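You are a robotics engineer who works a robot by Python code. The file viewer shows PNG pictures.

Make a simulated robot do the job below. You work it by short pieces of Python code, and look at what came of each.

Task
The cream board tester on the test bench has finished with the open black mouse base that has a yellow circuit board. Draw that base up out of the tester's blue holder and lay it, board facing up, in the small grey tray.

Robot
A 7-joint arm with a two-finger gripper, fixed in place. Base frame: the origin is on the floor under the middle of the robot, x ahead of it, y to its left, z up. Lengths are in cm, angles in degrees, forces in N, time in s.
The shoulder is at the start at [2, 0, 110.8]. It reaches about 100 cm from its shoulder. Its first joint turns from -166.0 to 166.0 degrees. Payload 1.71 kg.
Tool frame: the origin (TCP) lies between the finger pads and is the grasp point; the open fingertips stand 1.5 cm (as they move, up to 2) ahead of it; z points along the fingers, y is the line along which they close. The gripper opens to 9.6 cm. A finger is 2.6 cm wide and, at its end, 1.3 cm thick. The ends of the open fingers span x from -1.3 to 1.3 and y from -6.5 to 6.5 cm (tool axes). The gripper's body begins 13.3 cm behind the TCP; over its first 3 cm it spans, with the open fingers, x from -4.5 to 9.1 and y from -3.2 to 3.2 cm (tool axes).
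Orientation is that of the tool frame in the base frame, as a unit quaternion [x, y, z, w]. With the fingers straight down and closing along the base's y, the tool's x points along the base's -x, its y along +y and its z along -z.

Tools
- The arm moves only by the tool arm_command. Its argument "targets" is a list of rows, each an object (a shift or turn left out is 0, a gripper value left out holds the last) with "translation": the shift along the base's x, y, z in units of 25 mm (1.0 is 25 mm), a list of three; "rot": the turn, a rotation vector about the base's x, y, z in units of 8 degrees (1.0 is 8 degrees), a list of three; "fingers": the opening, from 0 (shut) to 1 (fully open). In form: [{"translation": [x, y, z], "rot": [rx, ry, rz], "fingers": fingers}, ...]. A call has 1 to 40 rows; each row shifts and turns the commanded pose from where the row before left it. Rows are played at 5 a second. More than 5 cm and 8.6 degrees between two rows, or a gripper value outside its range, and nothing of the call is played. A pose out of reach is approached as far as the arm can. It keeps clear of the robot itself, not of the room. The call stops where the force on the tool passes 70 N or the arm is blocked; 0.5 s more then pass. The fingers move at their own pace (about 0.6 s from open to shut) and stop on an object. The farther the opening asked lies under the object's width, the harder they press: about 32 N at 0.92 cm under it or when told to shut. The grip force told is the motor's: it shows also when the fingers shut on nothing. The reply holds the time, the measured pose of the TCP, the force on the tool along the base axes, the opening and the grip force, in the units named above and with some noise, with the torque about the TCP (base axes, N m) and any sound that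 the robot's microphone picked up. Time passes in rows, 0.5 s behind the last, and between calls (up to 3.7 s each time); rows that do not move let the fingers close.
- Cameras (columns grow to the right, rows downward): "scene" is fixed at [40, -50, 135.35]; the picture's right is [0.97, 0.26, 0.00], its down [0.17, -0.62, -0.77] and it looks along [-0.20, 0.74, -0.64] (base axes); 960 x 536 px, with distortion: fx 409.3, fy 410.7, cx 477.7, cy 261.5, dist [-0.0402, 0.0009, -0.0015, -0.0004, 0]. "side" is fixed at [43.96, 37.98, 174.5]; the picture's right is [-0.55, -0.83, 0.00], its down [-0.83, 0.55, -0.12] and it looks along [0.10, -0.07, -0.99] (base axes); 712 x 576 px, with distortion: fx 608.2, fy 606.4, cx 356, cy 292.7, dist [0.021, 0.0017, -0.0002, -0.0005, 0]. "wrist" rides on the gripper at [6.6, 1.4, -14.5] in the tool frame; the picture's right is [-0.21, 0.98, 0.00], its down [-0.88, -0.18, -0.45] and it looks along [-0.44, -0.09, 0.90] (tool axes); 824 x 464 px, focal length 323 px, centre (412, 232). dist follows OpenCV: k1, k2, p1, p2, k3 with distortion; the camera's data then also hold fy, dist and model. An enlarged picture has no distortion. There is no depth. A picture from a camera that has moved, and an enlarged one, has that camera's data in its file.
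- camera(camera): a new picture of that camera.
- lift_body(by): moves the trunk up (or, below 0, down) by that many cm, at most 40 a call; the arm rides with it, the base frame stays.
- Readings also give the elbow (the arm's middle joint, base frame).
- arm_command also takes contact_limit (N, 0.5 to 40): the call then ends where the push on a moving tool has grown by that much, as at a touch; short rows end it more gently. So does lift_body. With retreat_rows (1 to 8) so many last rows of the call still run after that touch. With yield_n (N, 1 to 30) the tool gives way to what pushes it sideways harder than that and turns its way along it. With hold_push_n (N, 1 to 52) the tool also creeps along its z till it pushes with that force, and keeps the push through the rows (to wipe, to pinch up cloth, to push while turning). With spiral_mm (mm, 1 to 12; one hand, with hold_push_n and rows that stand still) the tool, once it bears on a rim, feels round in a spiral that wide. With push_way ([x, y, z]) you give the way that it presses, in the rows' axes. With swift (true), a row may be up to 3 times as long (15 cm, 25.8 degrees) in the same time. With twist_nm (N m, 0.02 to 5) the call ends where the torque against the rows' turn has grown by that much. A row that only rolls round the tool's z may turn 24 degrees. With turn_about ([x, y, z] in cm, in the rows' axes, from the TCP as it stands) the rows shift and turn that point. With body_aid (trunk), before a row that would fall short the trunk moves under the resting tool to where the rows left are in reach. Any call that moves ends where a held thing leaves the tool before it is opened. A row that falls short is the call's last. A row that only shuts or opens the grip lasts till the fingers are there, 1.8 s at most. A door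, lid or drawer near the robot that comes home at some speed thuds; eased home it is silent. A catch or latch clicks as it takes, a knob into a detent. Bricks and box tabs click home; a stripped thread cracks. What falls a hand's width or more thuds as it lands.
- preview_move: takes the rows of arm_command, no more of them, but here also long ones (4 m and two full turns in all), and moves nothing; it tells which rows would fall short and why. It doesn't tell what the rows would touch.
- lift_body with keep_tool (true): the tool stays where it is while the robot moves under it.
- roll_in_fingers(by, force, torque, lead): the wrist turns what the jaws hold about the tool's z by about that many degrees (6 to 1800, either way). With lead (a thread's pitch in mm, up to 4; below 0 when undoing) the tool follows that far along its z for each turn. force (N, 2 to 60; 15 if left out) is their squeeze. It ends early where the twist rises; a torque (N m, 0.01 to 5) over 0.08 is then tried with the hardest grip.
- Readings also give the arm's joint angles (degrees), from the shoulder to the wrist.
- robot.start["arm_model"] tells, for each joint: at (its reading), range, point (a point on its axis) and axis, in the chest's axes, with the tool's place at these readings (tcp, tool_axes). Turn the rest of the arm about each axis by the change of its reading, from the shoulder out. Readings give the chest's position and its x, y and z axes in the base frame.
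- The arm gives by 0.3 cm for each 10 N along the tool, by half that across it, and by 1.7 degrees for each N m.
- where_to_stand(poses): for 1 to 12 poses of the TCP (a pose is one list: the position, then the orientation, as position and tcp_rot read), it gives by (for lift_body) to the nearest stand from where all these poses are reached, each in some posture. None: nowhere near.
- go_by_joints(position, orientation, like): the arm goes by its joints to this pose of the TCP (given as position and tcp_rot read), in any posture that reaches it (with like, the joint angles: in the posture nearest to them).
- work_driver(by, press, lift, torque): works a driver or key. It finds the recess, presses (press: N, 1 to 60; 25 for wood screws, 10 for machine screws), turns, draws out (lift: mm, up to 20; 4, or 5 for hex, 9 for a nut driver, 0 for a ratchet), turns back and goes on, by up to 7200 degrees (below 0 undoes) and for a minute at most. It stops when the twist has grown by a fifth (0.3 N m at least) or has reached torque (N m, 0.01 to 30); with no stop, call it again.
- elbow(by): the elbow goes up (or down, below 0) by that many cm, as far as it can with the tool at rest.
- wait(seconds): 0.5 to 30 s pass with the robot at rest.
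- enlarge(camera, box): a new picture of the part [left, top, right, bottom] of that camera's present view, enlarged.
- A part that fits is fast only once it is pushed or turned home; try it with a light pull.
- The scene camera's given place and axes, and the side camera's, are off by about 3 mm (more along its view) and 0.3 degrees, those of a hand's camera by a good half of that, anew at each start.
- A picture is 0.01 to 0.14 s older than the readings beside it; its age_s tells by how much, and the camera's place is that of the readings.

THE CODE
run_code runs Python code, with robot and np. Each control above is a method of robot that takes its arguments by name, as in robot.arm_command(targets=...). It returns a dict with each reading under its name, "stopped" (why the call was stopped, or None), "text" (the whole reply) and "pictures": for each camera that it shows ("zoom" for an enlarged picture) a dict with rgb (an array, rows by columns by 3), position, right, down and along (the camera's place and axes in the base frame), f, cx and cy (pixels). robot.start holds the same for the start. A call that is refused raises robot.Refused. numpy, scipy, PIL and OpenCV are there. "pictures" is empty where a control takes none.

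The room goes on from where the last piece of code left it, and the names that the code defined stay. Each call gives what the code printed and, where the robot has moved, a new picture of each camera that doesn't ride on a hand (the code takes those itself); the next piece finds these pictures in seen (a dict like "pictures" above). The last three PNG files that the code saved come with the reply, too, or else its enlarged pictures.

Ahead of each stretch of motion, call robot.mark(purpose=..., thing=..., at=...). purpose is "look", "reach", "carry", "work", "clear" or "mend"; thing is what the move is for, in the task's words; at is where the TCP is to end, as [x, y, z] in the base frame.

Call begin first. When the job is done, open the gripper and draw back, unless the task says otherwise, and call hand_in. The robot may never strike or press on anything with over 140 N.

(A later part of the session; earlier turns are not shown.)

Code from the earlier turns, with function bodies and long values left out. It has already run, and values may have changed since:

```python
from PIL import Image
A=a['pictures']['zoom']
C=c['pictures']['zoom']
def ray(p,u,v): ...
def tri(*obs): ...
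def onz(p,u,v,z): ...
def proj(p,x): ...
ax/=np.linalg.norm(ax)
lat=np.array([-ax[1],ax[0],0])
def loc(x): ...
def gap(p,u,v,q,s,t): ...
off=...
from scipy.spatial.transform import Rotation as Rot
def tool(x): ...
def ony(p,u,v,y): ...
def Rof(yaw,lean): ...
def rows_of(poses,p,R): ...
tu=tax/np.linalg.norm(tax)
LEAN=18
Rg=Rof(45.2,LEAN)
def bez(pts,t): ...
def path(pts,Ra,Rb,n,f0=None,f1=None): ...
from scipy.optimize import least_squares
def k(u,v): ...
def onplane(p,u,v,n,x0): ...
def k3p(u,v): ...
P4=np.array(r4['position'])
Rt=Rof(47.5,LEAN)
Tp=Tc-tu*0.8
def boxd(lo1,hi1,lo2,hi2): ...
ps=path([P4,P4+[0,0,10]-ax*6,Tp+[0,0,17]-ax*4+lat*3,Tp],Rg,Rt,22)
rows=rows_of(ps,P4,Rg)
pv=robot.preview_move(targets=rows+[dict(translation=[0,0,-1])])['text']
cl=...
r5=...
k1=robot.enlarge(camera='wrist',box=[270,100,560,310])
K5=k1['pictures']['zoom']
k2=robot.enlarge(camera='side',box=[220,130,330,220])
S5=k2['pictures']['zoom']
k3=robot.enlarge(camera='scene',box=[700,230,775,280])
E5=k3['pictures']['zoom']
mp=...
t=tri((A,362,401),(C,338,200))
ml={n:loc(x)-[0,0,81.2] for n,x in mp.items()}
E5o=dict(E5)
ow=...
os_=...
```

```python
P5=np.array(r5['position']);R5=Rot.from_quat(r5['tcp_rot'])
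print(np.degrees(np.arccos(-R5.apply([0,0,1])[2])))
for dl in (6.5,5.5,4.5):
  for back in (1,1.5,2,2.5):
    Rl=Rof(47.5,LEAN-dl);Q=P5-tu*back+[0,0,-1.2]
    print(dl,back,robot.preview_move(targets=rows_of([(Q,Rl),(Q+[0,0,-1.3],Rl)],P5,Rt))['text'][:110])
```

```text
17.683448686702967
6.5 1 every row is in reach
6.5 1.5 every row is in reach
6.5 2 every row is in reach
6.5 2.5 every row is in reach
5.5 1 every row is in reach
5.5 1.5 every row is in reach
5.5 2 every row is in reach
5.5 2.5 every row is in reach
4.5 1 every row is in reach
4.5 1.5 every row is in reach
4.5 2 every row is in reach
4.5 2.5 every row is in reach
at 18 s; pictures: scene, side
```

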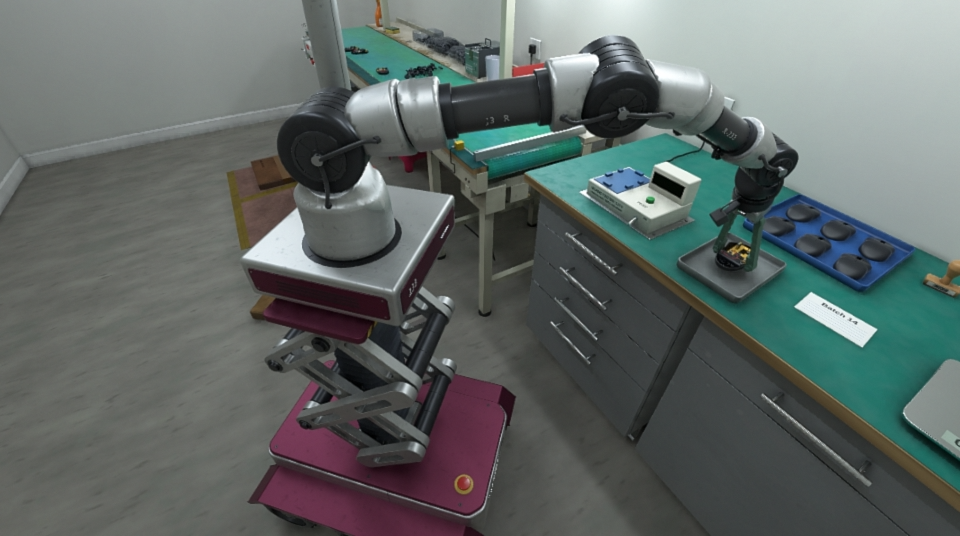

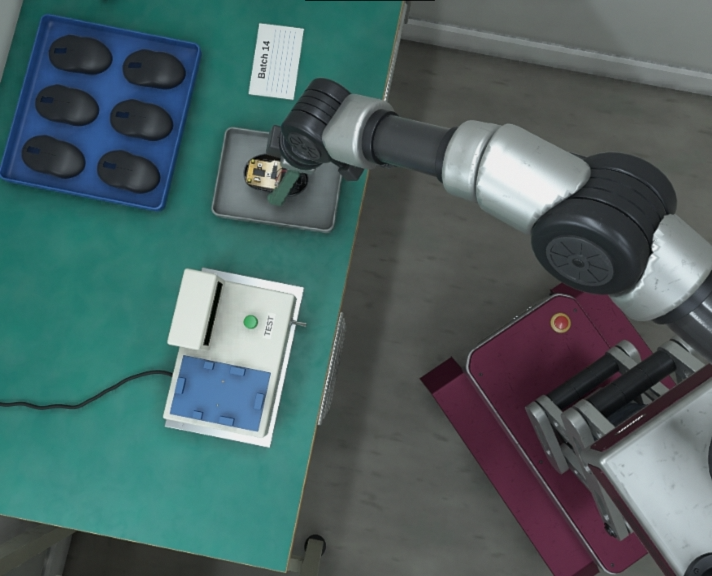

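```python
Rl=Rof(47.5,LEAN-6.4);Q=P5-tu*1.8+[0,0,-1.3]
ps=path([P5,Q+[0,0,0.7],Q],Rt,Rl,6)+[(Q+[0,0,-0.15*i],Rl) for i in range(1,10)]
robot.mark(purpose='carry',thing='open black mouse base, onto the floor of the small grey tray',at=[float(Q[0]),float(Q[1]),78.4])
r6=robot.arm_command(targets=rows_of(ps,P5,Rt),contact_limit=3);print(r6['text'])
k1=robot.enlarge(camera='wrist',box=[270,100,560,310]);K6=k1['pictures']['zoom']
k2=robot.enlarge(camera='side',box=[220,130,330,220]);S6=k2['pictures']['zoom']
k3=robot.enlarge(camera='scene',box=[690,235,770,288]);E6=k3['pictures']['zoom']
```

```text
time_s: 21.1
position: [74.43, 29.62, 78.39]
tcp_rot: [-0.403, 0.91, 0.043, 0.089]
contact_force: [-0.3, 0.4, 0.5]
moment: [-0.03, 0.0, 0.0]
grip_width: 5.9
grip_force: 30.8
joint angles: [-16.3, 78.1, 15.9, 38.1, -12.5, 54.1, -23.1]
elbow: [40.29, 12.13, 115.46]
joints allow a turn about the tool's z of: [200.0, -150.0]
trunk travel left (down, up): [-18.7, 19.8]
chest position: [1.85, 0.05, 110.9]
chest axes: [[0.9999, 0.0, -0.0168], [0.0, 1.0, -0.0001], [0.0168, 0.0001, 0.9999]]
stopped in row 14: the force on the tool changed by as much as was asked; the commanded pose now lies on the row's line, as far along as the tool got
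at 21 s; pictures: scene, side, 077_zoom.png, 078_zoom.png, 079_zoom.png
```

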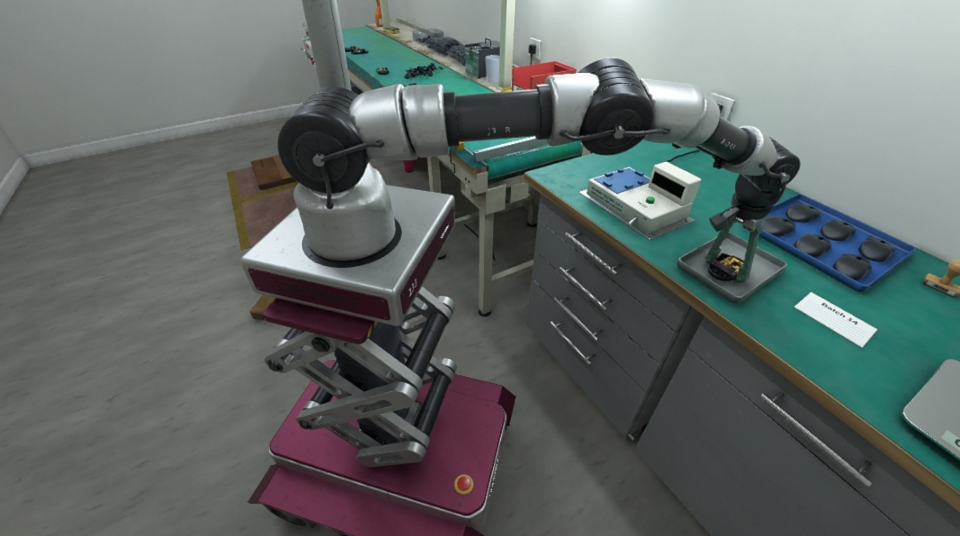

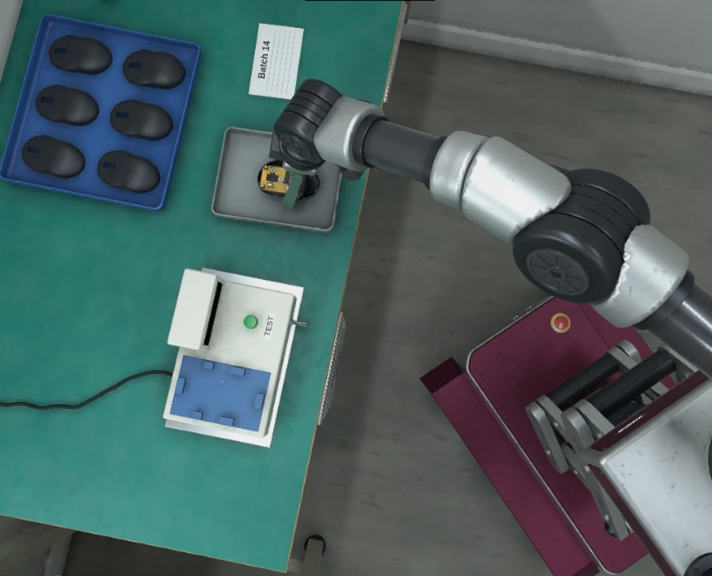

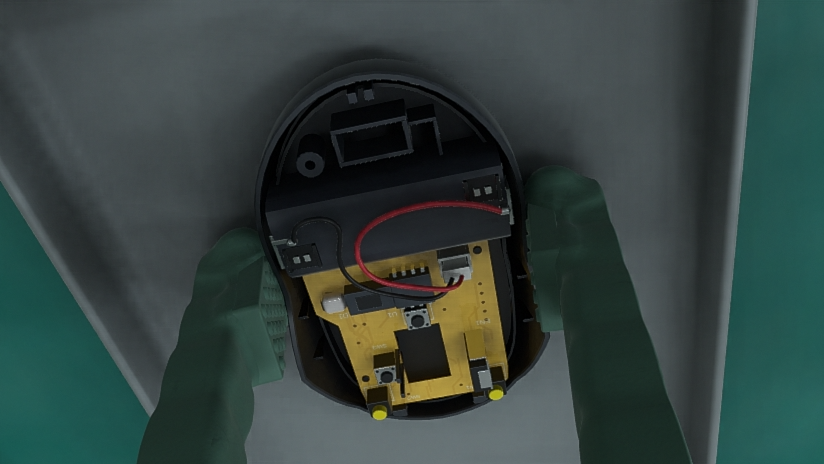

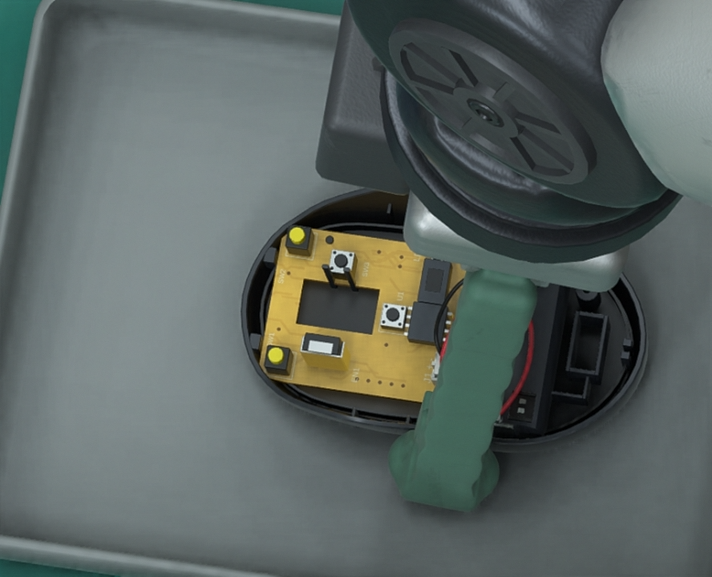

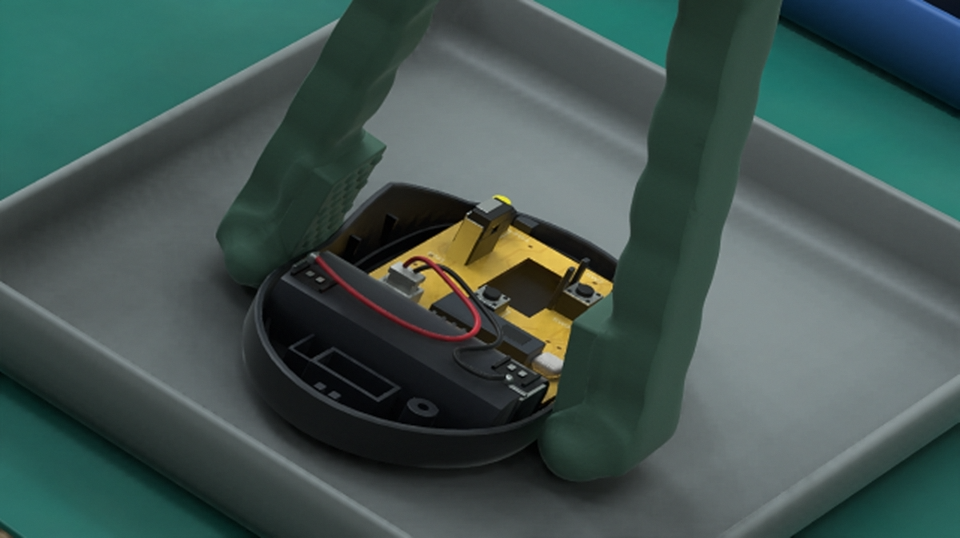

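```python
P6=np.array(r6['position']);rad=np.array([P6[0]-2,P6[1],0]);rad/=np.linalg.norm(rad)
Z=P6+[0,0,17]-rad*8
ps=[(P6,Rl,0.64),(P6,Rl,0.74),(P6,Rl,0.82),(P6,Rl,0.82)]+path([P6,P6+[0,0,10],Z],Rl,Rl,11,0.82,1.0)
rows=rows_of(ps,P6,Rl);pv=robot.preview_move(targets=rows)['text'];print(pv)
if 'every row' in pv:
    robot.mark(purpose='clear',thing='open black mouse base in the small grey tray',at=[float(v) for v in Z])
    r7=robot.arm_command(targets=rows);print(r7['text'])
    robot.enlarge(camera='side',box=[200,115,360,245])
    robot.enlarge(camera='scene',box=[665,220,800,310])
    robot.enlarge(camera='scene',box=[580,145,710,245])
```

```text
every row is in reach
time_s: 24.6
position: [67.13, 26.76, 95.22]
tcp_rot: [-0.401, 0.911, 0.042, 0.092]
contact_force: [-0.6, 1.2, -0.1]
moment: [0.0, 0.01, 0.06]
grip_width: 9.57
grip_force: 0.1
joint angles: [-11.8, 49.3, 17.0, 71.3, -10.5, 49.6, -19.8]
elbow: [34.06, 8.15, 134.21]
joints allow a turn about the tool's z of: [220.0, -170.0]
trunk travel left (down, up): [-18.7, 19.8]
chest position: [1.83, 0.05, 110.9]
chest axes: [[0.9999, 0.0, -0.0166], [0.0, 1.0, 0.0], [0.0166, 0.0, 0.9999]]
at 25 s; pictures: scene, side, 083_zoom.png, 084_zoom.png, 085_zoom.png
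```

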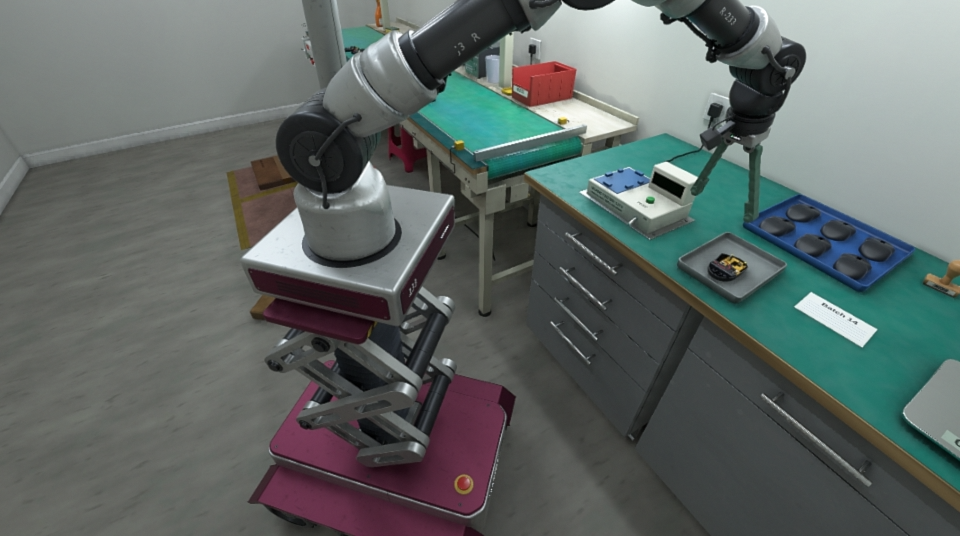

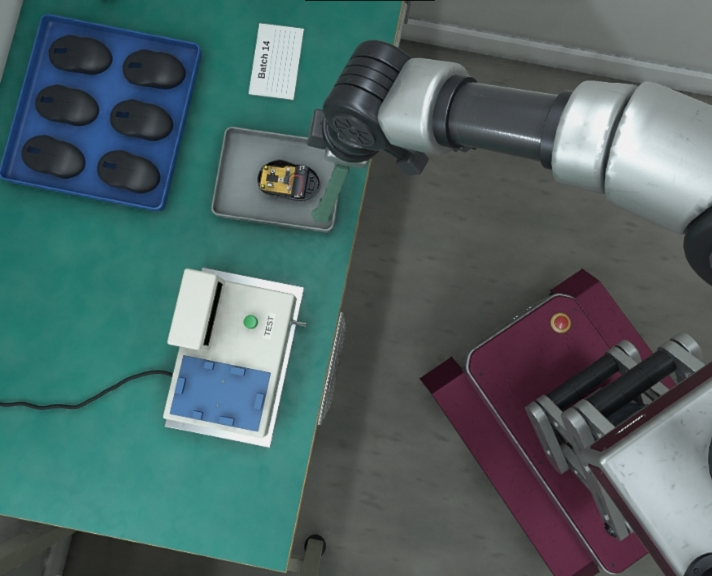

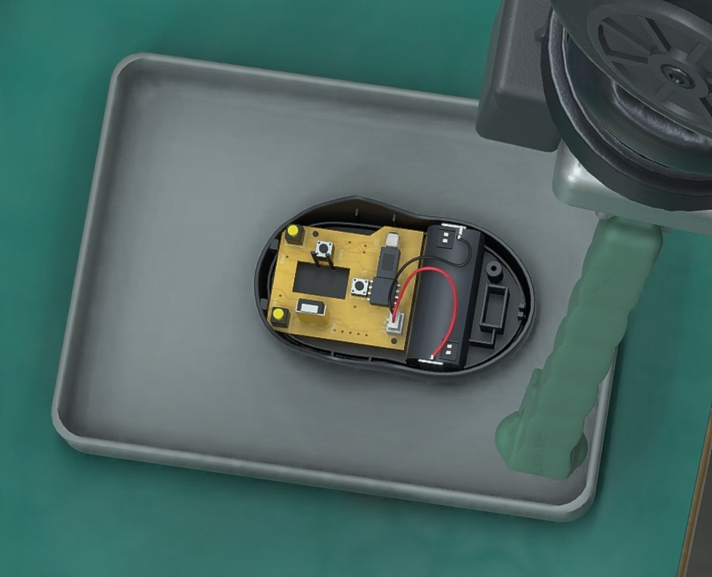

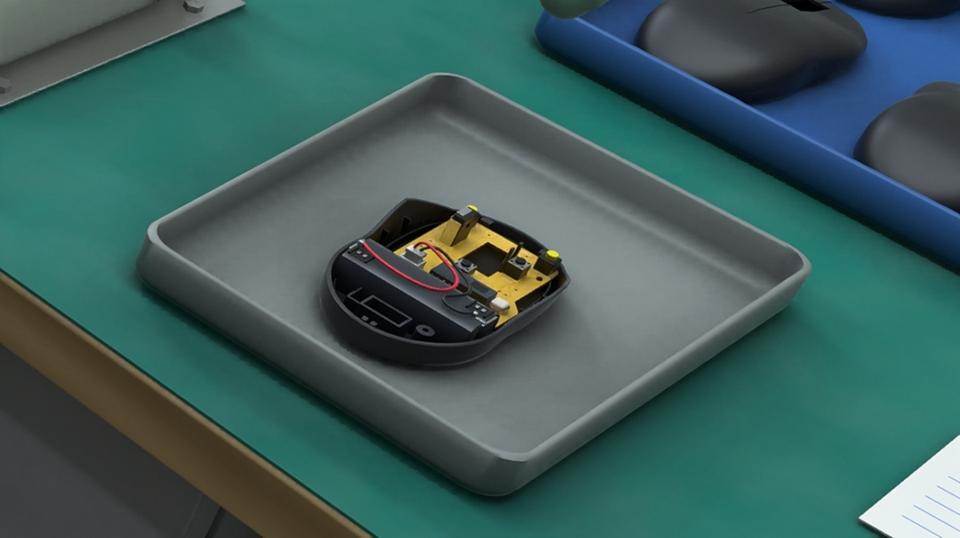

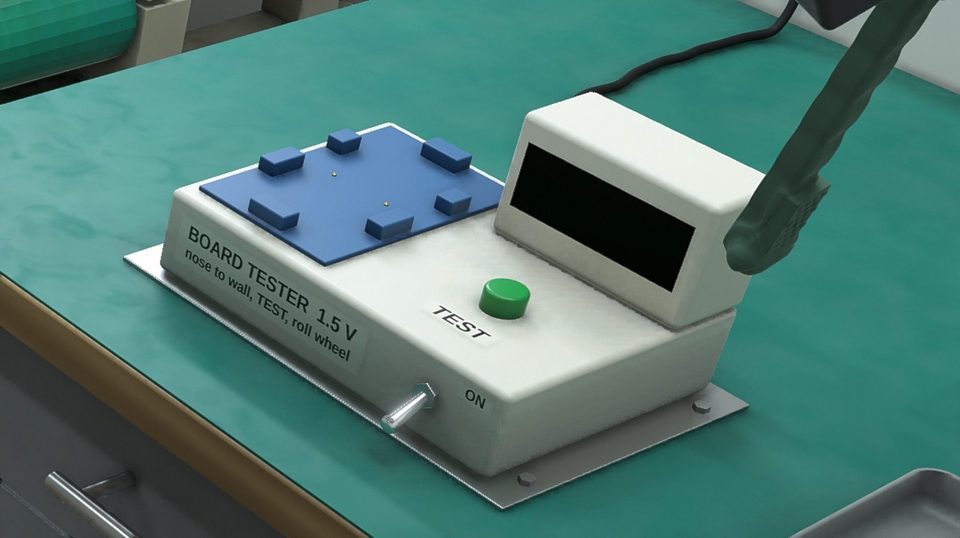

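Request:
hand_in()

```text
Handed in.
```

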